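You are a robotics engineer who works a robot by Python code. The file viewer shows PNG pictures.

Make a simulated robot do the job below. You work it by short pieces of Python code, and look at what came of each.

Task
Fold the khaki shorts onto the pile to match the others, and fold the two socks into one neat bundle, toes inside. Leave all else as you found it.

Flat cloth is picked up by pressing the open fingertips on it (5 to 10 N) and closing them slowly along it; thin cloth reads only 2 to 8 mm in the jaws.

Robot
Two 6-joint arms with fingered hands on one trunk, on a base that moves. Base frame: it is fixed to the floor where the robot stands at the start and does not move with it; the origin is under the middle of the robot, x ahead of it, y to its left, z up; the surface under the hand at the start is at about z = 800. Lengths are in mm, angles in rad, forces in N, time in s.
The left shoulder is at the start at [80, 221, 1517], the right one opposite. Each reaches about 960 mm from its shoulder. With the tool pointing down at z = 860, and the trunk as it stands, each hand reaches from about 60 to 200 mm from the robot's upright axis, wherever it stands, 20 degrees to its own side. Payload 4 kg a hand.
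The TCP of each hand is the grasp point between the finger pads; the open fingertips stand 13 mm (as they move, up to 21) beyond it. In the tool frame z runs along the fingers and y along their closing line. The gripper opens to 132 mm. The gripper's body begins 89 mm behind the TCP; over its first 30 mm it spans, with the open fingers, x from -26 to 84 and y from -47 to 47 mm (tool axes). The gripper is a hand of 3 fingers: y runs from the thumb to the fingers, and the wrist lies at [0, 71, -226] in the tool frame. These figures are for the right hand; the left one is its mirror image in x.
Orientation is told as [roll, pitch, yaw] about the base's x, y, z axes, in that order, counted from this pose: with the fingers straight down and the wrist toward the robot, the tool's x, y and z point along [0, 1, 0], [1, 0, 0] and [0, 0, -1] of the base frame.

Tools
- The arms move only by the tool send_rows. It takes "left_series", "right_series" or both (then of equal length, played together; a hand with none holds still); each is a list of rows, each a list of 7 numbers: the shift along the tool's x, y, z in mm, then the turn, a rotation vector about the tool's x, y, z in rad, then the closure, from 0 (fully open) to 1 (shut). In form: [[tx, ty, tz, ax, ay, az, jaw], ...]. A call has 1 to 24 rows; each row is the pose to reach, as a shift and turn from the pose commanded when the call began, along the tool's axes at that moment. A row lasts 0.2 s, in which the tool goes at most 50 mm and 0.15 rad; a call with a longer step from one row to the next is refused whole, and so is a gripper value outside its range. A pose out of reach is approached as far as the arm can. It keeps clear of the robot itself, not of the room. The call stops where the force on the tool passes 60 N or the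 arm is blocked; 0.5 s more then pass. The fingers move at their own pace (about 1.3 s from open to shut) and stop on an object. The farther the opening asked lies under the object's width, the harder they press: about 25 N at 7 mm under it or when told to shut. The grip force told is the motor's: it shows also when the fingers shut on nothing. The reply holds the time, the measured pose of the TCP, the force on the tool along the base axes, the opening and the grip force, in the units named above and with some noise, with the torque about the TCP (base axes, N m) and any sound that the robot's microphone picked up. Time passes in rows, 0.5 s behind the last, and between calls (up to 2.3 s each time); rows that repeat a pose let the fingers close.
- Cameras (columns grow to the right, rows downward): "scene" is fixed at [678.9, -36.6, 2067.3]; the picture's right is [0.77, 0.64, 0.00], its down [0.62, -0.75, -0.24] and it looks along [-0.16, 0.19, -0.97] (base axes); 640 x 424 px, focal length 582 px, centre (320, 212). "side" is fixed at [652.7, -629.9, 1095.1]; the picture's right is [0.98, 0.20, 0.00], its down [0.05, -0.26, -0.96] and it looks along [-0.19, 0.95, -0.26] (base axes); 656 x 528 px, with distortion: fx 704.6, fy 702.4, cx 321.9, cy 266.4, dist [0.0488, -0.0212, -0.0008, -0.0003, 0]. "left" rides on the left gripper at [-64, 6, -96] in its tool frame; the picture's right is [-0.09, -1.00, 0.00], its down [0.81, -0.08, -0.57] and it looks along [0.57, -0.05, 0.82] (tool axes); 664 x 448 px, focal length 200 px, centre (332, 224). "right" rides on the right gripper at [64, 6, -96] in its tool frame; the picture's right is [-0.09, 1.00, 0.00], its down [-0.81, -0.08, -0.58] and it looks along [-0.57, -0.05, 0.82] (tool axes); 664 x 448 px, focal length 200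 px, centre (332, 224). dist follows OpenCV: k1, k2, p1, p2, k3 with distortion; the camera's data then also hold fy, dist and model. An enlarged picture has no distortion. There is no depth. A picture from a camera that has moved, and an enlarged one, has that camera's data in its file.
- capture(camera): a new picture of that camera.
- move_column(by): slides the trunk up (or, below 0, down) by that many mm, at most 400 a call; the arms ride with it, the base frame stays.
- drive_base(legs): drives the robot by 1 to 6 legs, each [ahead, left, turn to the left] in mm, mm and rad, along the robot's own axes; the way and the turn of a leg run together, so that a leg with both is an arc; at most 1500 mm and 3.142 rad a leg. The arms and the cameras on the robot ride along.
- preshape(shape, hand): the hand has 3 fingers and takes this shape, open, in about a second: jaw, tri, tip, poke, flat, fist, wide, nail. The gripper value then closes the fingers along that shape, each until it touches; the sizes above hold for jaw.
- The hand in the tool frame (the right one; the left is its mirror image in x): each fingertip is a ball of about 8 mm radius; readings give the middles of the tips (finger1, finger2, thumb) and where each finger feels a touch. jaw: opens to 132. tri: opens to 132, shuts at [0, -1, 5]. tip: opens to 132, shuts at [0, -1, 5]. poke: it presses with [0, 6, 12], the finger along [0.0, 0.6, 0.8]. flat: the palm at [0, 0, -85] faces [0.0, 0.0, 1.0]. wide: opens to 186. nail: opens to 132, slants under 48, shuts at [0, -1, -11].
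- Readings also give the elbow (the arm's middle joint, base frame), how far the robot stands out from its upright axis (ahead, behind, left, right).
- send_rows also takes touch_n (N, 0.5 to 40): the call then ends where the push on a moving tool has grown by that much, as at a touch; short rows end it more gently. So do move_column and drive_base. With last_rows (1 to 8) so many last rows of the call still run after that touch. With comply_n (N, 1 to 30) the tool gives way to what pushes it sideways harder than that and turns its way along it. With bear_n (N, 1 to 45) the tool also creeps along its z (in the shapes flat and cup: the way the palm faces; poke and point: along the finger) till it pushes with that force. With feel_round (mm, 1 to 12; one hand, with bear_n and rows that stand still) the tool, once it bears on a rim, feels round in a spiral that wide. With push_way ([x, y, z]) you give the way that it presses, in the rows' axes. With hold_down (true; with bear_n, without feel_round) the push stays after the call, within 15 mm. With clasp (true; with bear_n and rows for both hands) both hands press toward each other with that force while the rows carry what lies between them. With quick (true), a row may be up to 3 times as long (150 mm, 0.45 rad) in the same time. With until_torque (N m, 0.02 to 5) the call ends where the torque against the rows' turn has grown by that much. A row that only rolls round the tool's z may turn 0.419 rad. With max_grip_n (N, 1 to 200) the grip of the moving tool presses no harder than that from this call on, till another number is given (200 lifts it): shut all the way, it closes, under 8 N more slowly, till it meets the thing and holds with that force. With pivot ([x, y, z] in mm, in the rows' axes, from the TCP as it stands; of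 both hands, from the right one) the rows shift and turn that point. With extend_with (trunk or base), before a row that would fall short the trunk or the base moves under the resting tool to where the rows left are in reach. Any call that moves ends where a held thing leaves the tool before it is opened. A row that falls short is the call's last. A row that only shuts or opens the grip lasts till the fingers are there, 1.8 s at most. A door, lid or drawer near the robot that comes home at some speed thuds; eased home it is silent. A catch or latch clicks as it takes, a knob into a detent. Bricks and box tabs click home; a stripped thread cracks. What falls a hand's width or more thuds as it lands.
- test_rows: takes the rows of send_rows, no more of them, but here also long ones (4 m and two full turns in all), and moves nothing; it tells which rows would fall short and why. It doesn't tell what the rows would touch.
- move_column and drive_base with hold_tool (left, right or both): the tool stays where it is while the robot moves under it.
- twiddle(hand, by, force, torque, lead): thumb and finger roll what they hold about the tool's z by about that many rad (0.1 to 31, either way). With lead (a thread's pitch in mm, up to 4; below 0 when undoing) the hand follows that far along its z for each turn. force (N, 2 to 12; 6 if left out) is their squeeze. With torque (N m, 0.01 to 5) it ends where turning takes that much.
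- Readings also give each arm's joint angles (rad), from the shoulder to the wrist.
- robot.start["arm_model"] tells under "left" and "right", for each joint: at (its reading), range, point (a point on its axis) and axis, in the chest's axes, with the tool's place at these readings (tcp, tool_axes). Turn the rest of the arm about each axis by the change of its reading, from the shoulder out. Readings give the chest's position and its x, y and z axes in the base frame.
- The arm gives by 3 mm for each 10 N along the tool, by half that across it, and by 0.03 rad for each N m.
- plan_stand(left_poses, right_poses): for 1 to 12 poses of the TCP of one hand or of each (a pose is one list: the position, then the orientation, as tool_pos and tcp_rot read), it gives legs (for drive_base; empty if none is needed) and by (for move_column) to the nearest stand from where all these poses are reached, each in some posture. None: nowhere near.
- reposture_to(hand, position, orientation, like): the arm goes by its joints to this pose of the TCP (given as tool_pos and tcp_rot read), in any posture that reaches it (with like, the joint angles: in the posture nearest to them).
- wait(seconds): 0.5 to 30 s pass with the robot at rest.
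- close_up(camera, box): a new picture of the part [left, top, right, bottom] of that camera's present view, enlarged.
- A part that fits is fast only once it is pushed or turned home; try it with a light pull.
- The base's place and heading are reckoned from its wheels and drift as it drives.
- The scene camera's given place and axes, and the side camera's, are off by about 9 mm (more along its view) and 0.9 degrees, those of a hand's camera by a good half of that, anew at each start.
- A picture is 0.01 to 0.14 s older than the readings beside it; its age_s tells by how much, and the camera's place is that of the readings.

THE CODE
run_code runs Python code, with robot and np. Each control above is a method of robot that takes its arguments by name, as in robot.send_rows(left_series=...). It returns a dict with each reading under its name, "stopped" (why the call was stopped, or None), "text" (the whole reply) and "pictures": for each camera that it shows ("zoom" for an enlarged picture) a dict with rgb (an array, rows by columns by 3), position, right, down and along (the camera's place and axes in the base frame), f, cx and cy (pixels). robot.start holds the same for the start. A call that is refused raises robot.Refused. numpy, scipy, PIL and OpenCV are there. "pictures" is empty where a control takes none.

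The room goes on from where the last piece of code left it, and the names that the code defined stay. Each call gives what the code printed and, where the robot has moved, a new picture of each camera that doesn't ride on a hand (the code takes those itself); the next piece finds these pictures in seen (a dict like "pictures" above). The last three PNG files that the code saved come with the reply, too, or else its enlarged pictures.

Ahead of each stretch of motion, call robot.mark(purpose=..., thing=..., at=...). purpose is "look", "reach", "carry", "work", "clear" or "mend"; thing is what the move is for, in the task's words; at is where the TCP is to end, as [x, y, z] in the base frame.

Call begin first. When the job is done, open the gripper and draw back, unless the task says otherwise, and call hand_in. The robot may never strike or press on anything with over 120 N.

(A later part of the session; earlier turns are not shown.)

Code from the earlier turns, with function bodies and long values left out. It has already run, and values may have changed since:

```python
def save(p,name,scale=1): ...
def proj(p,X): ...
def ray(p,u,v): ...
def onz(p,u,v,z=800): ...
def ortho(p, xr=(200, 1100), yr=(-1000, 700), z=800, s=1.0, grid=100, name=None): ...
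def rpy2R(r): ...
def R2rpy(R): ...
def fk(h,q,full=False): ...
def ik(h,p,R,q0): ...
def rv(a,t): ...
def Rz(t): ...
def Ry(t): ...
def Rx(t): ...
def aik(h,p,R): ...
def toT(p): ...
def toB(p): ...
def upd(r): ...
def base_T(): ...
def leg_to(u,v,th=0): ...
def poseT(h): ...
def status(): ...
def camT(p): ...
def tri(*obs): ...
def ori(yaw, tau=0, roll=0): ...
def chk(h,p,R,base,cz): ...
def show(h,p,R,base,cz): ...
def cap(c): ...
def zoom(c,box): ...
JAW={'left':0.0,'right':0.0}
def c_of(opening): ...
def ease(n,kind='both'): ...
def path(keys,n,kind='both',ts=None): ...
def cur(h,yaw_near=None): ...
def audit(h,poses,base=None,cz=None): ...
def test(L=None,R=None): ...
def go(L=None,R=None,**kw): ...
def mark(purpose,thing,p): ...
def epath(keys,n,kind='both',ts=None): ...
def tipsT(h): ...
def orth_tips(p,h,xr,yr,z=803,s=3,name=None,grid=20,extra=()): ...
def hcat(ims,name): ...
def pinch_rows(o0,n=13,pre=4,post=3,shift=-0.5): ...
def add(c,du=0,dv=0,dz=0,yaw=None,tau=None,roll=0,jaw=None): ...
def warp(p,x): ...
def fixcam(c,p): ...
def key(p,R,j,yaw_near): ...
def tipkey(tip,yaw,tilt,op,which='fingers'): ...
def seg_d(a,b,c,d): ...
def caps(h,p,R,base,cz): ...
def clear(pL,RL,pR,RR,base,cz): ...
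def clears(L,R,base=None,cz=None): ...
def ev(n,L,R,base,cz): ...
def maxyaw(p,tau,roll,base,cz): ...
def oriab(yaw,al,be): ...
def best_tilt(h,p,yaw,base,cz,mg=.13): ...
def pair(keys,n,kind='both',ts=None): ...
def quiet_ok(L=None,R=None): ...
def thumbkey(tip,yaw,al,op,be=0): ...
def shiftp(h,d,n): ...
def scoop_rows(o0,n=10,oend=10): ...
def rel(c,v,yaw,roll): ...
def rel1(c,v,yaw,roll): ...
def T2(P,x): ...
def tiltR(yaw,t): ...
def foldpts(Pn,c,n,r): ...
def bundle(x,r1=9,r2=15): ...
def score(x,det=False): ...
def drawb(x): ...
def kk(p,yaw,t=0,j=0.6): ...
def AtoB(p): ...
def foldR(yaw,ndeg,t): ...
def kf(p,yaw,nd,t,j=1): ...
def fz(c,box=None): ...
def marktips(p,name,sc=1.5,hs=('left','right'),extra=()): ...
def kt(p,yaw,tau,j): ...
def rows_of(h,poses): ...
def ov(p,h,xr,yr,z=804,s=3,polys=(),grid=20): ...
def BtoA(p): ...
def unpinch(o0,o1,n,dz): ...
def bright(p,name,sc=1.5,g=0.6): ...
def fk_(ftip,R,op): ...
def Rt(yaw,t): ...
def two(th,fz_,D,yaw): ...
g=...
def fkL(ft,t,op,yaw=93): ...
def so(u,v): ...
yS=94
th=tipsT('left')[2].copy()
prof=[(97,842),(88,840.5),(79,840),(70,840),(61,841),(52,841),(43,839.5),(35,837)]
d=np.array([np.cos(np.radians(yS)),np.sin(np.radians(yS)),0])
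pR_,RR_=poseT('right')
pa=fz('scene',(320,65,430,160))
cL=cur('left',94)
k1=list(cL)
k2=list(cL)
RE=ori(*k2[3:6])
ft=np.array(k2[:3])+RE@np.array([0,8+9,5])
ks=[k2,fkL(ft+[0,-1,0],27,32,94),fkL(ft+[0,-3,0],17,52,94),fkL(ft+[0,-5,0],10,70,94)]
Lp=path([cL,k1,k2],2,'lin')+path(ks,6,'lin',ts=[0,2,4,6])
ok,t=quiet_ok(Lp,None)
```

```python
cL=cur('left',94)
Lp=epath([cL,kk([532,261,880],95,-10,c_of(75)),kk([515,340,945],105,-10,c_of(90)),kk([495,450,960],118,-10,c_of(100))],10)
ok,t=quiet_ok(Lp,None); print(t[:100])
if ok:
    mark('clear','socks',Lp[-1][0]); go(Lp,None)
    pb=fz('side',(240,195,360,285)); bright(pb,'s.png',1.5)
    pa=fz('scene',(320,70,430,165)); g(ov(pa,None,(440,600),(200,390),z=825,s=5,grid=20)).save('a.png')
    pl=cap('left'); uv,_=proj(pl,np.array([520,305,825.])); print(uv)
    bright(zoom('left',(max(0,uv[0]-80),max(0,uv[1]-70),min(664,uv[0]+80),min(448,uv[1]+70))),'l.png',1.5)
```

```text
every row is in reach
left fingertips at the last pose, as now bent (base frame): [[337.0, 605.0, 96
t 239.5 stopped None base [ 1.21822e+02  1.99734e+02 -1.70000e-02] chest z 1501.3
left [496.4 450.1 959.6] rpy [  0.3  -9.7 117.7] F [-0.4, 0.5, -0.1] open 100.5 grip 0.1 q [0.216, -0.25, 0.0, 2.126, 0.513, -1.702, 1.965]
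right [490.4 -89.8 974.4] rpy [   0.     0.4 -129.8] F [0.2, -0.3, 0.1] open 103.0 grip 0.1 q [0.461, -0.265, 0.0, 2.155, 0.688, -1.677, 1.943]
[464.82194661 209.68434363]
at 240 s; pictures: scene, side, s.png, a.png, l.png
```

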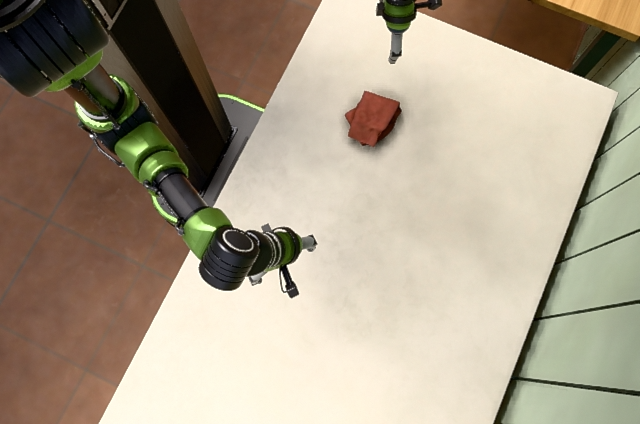

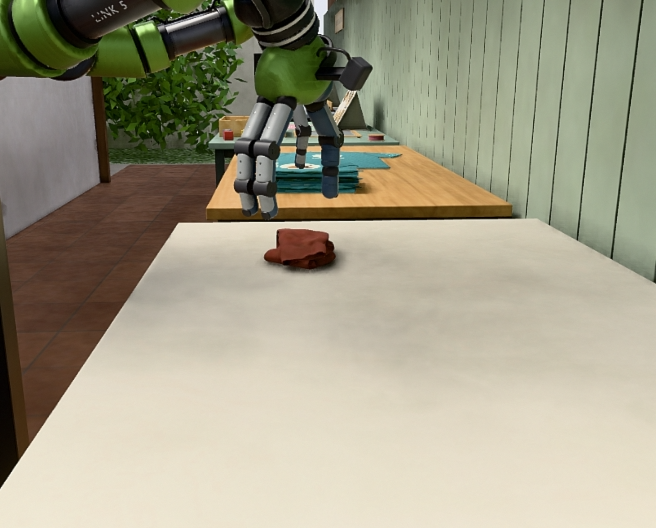

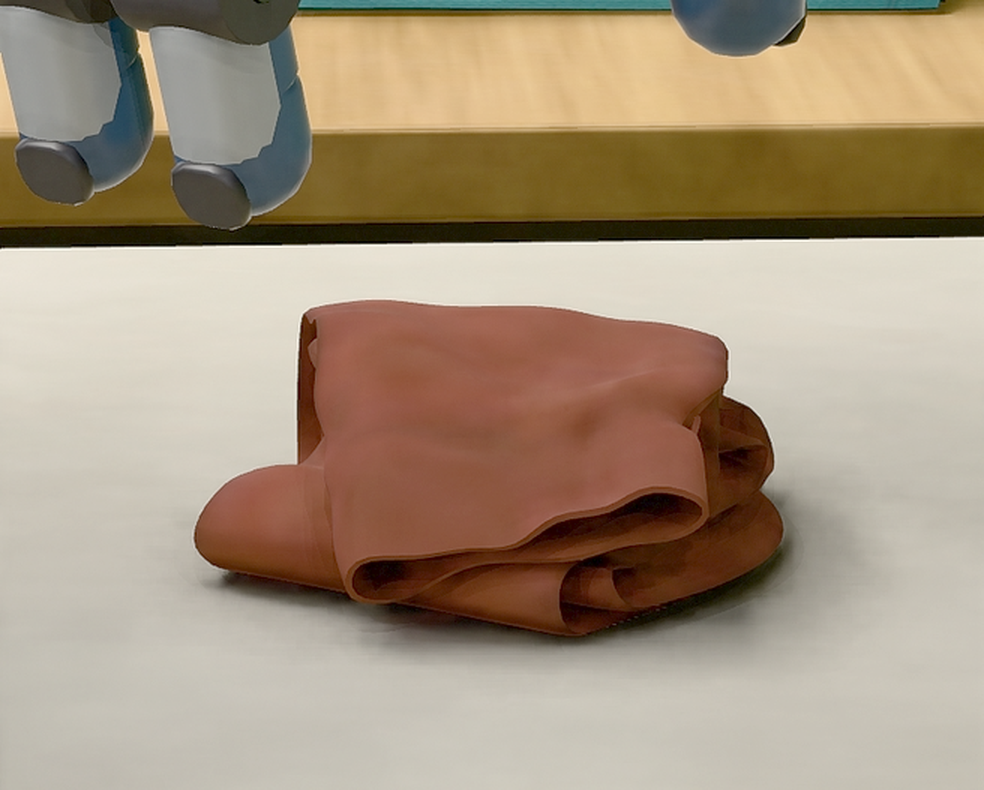

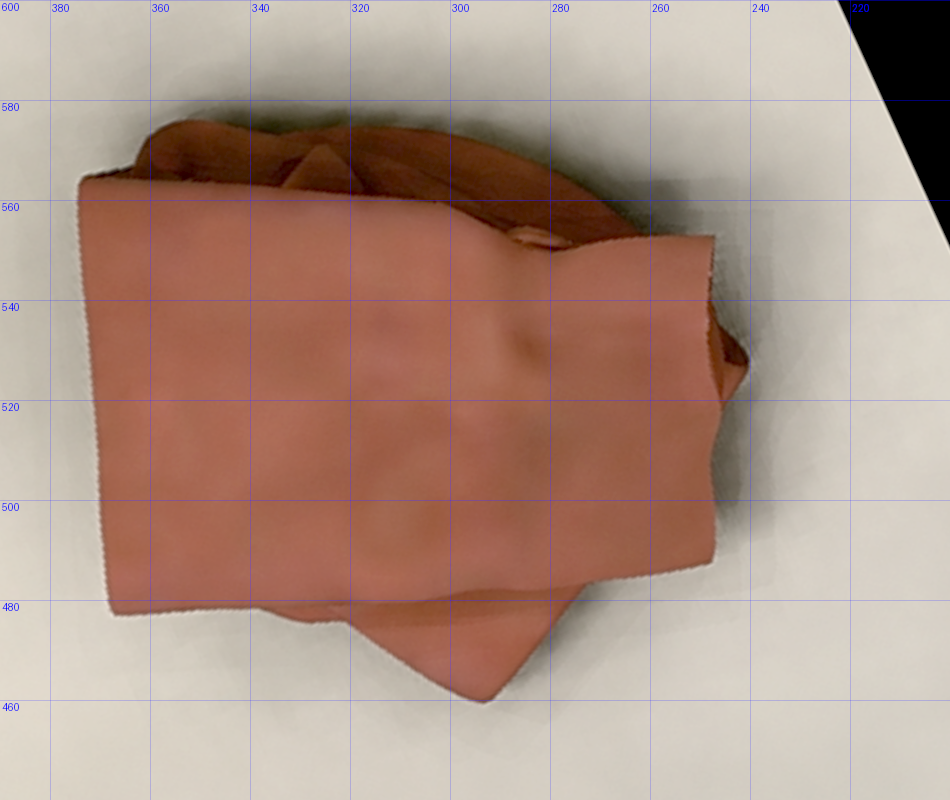

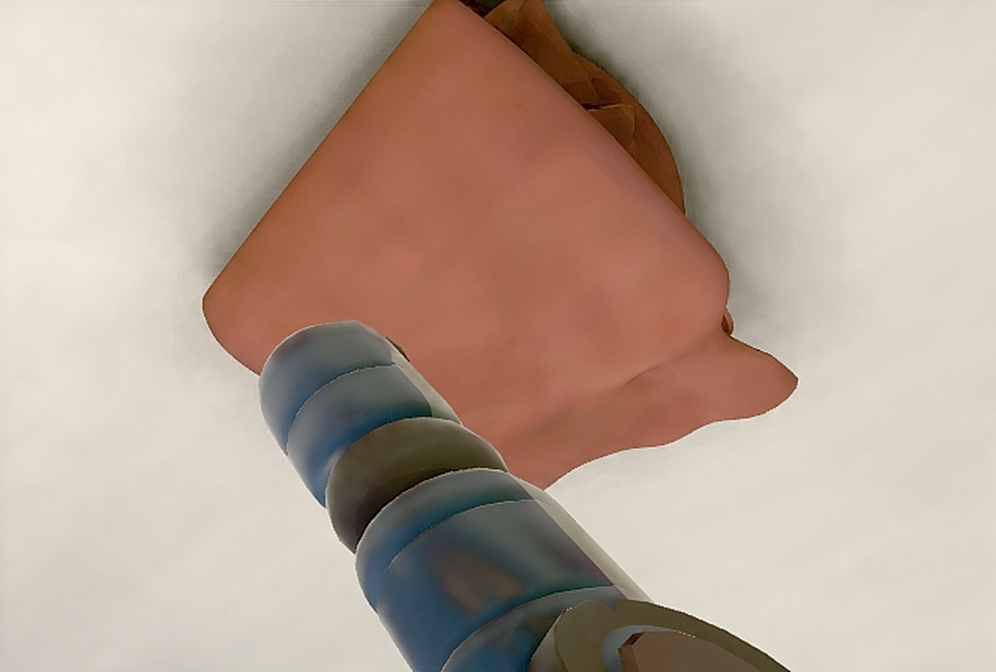

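```python
cL=cur('left',118); cR=cur('right',-130)
Lp=epath([cL,(455,490,1010,122,-18,0,0)],6); Rp=epath([cR,(470,-120,1010,-130,-3,0,0)],6)
audit('left',Lp);audit('right',Rp); ok,t=quiet_ok(Lp,Rp); print(t[:100])
if ok:
    mark('clear','socks',Lp[-1][0]); go(Lp,Rp)
pa2=fz('scene',(320,70,430,165)); pb2=fz('side',(240,195,360,285))
hcat([g(ov(pa,None,(440,600),(200,390),z=825,s=3.5,grid=20)),g(ov(pa2,None,(440,600),(200,390),z=825,s=3.5,grid=20))],'a.png'); bright(pb2,'s.png',1.2)
print('top',tri((pa2,*proj(pa2,np.array([478,367,825.]))[0]),(pb2,305/1.5,312/1.5)))
for h in ('left','right'):
    p=cap(h); uv,dep=proj(p,np.array([630,-800,830.])); print(h,uv,dep)
    if dep>0 and 30<uv[0]<634 and 25<uv[1]<423: bright(zoom(h,(uv[0]-30,uv[1]-25,uv[0]+30,uv[1]+25)),'p.png',1)
```

```text
left margins [0.32, 0.34, 0.3, 0.26, 0.23, 0.22] maxD 410 step 15.8 0.090
right margins [0.33, 0.31, 0.28, 0.26, 0.23, 0.22] maxD 406 step 10.5 0.010
left hand would fall short: row 4, 5, 6 (row 4: the arm would meet the robot's body; short by 12.0 m
top (array([480.5, 359.2, 841.4]), [0.3, 0.3])
left [912.91210708 481.23596614] 388.18385563332225
right [-360.17567273 1226.62148123] -115.16613827130641
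at 240 s; pictures: scene, side, a.png, s.png
```

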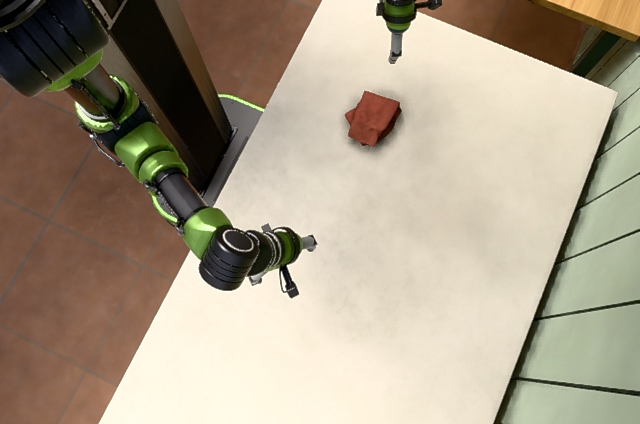

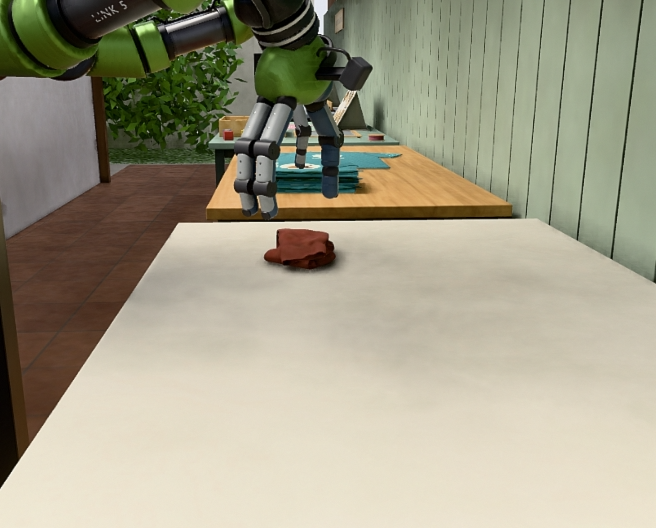

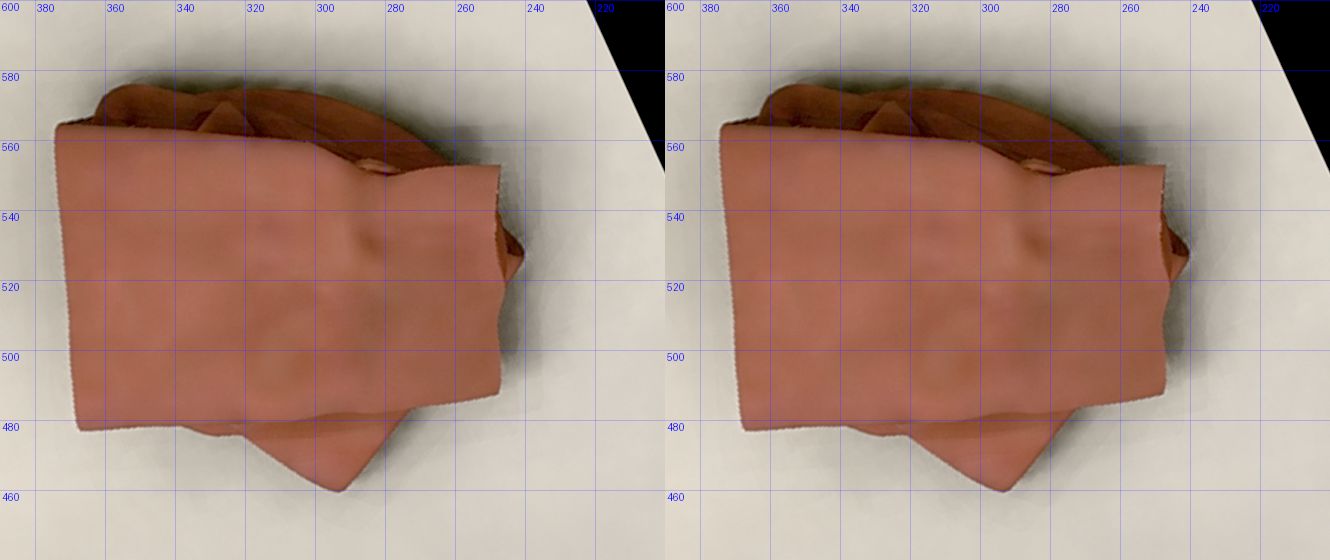

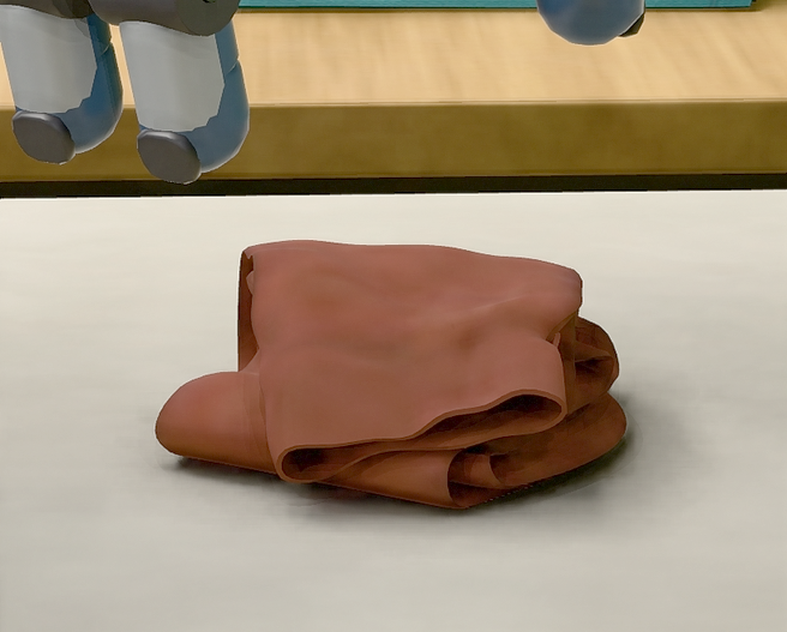

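```python
Lp=epath([cL,(515,465,1020,120,-14,0,0)],5); Rp=epath([cR,(500,-100,1020,-130,0,0,0)],5)
audit('left',Lp);audit('right',Rp); ok,t=quiet_ok(Lp,Rp); print(t[:100])
if ok:
    mark('clear','socks',Lp[-1][0]); go(Lp,Rp)
pa2=fz('scene',(320,70,430,165)); pb2=fz('side',(240,195,360,285))
hcat([g(ov(pa,None,(440,600),(200,390),z=825,s=3.5,grid=20)),g(ov(pa2,None,(440,600),(200,390),z=825,s=3.5,grid=20))],'a.png'); bright(pb2,'s.png',1.2)
```

```text
left margins [0.31, 0.33, 0.33, 0.29, 0.28] maxD 411 step 16.1 0.090
right margins [0.33, 0.3, 0.27, 0.24, 0.22] maxD 407 step 11.8 0.002
every row is in reach
left fingertips at the last pose, as now bent (base frame): [[341.0, 634.0, 10
t 241.0 stopped None base [ 1.21822e+02  1.99734e+02 -1.70000e-02] chest z 1501.3
left [ 513.4  465.6 1020.3] rpy [-12.4   6.8 119.3] F [0.0, 0.1, 0.0] open 131.9 grip 0.0 q [0.461, -0.34, 0.0, 2.307, 0.801, -1.634, 1.759]
right [ 500.  -100.6 1019.6] rpy [-2.000e-01 -1.000e-01 -1.298e+02] F [0.2, 0.3, 0.6] open 131.3 grip 0.1 q [0.473, -0.188, 0.0, 2.231, 0.702, -1.805, 2.033]
at 241 s; pictures: scene, side, a.png, s.png
```

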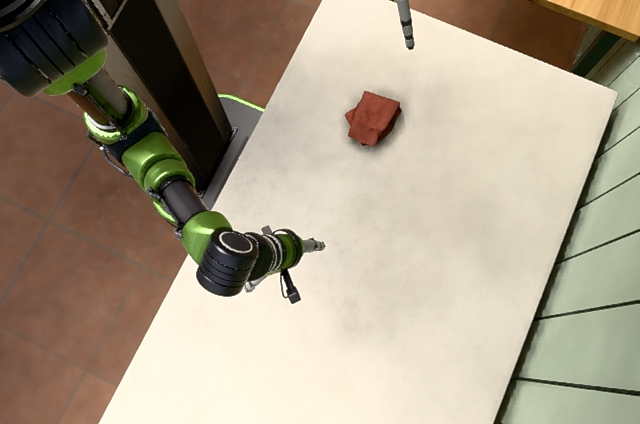

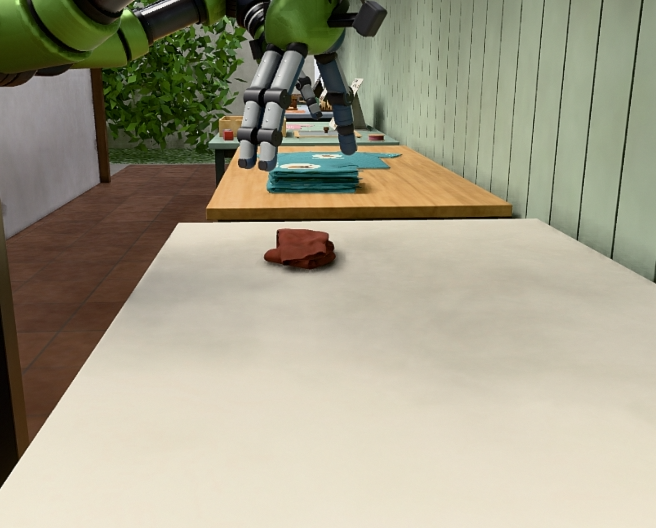

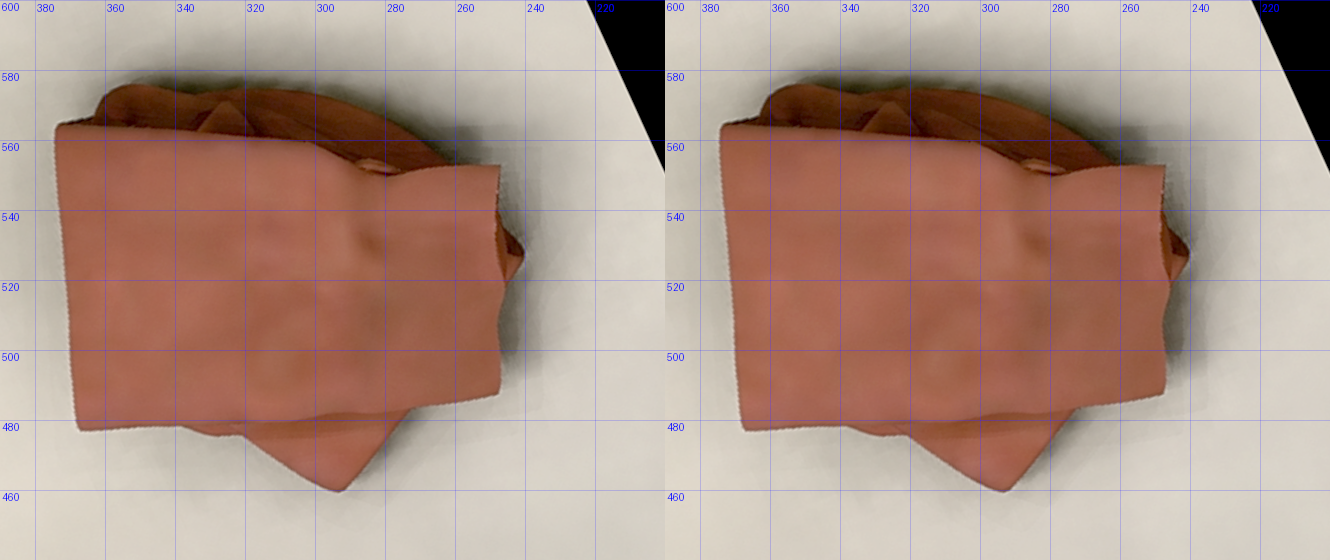

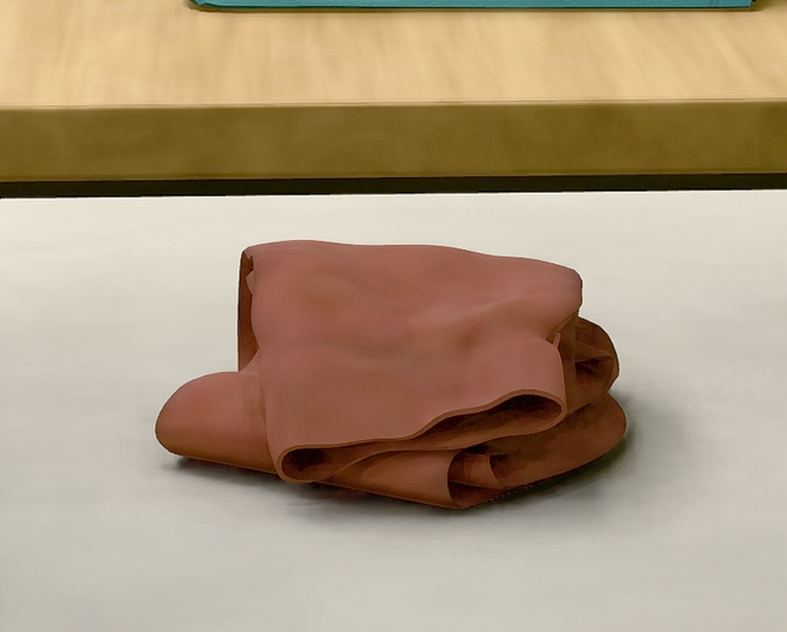

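Request:
hand_in()

```text
Handed in.
```

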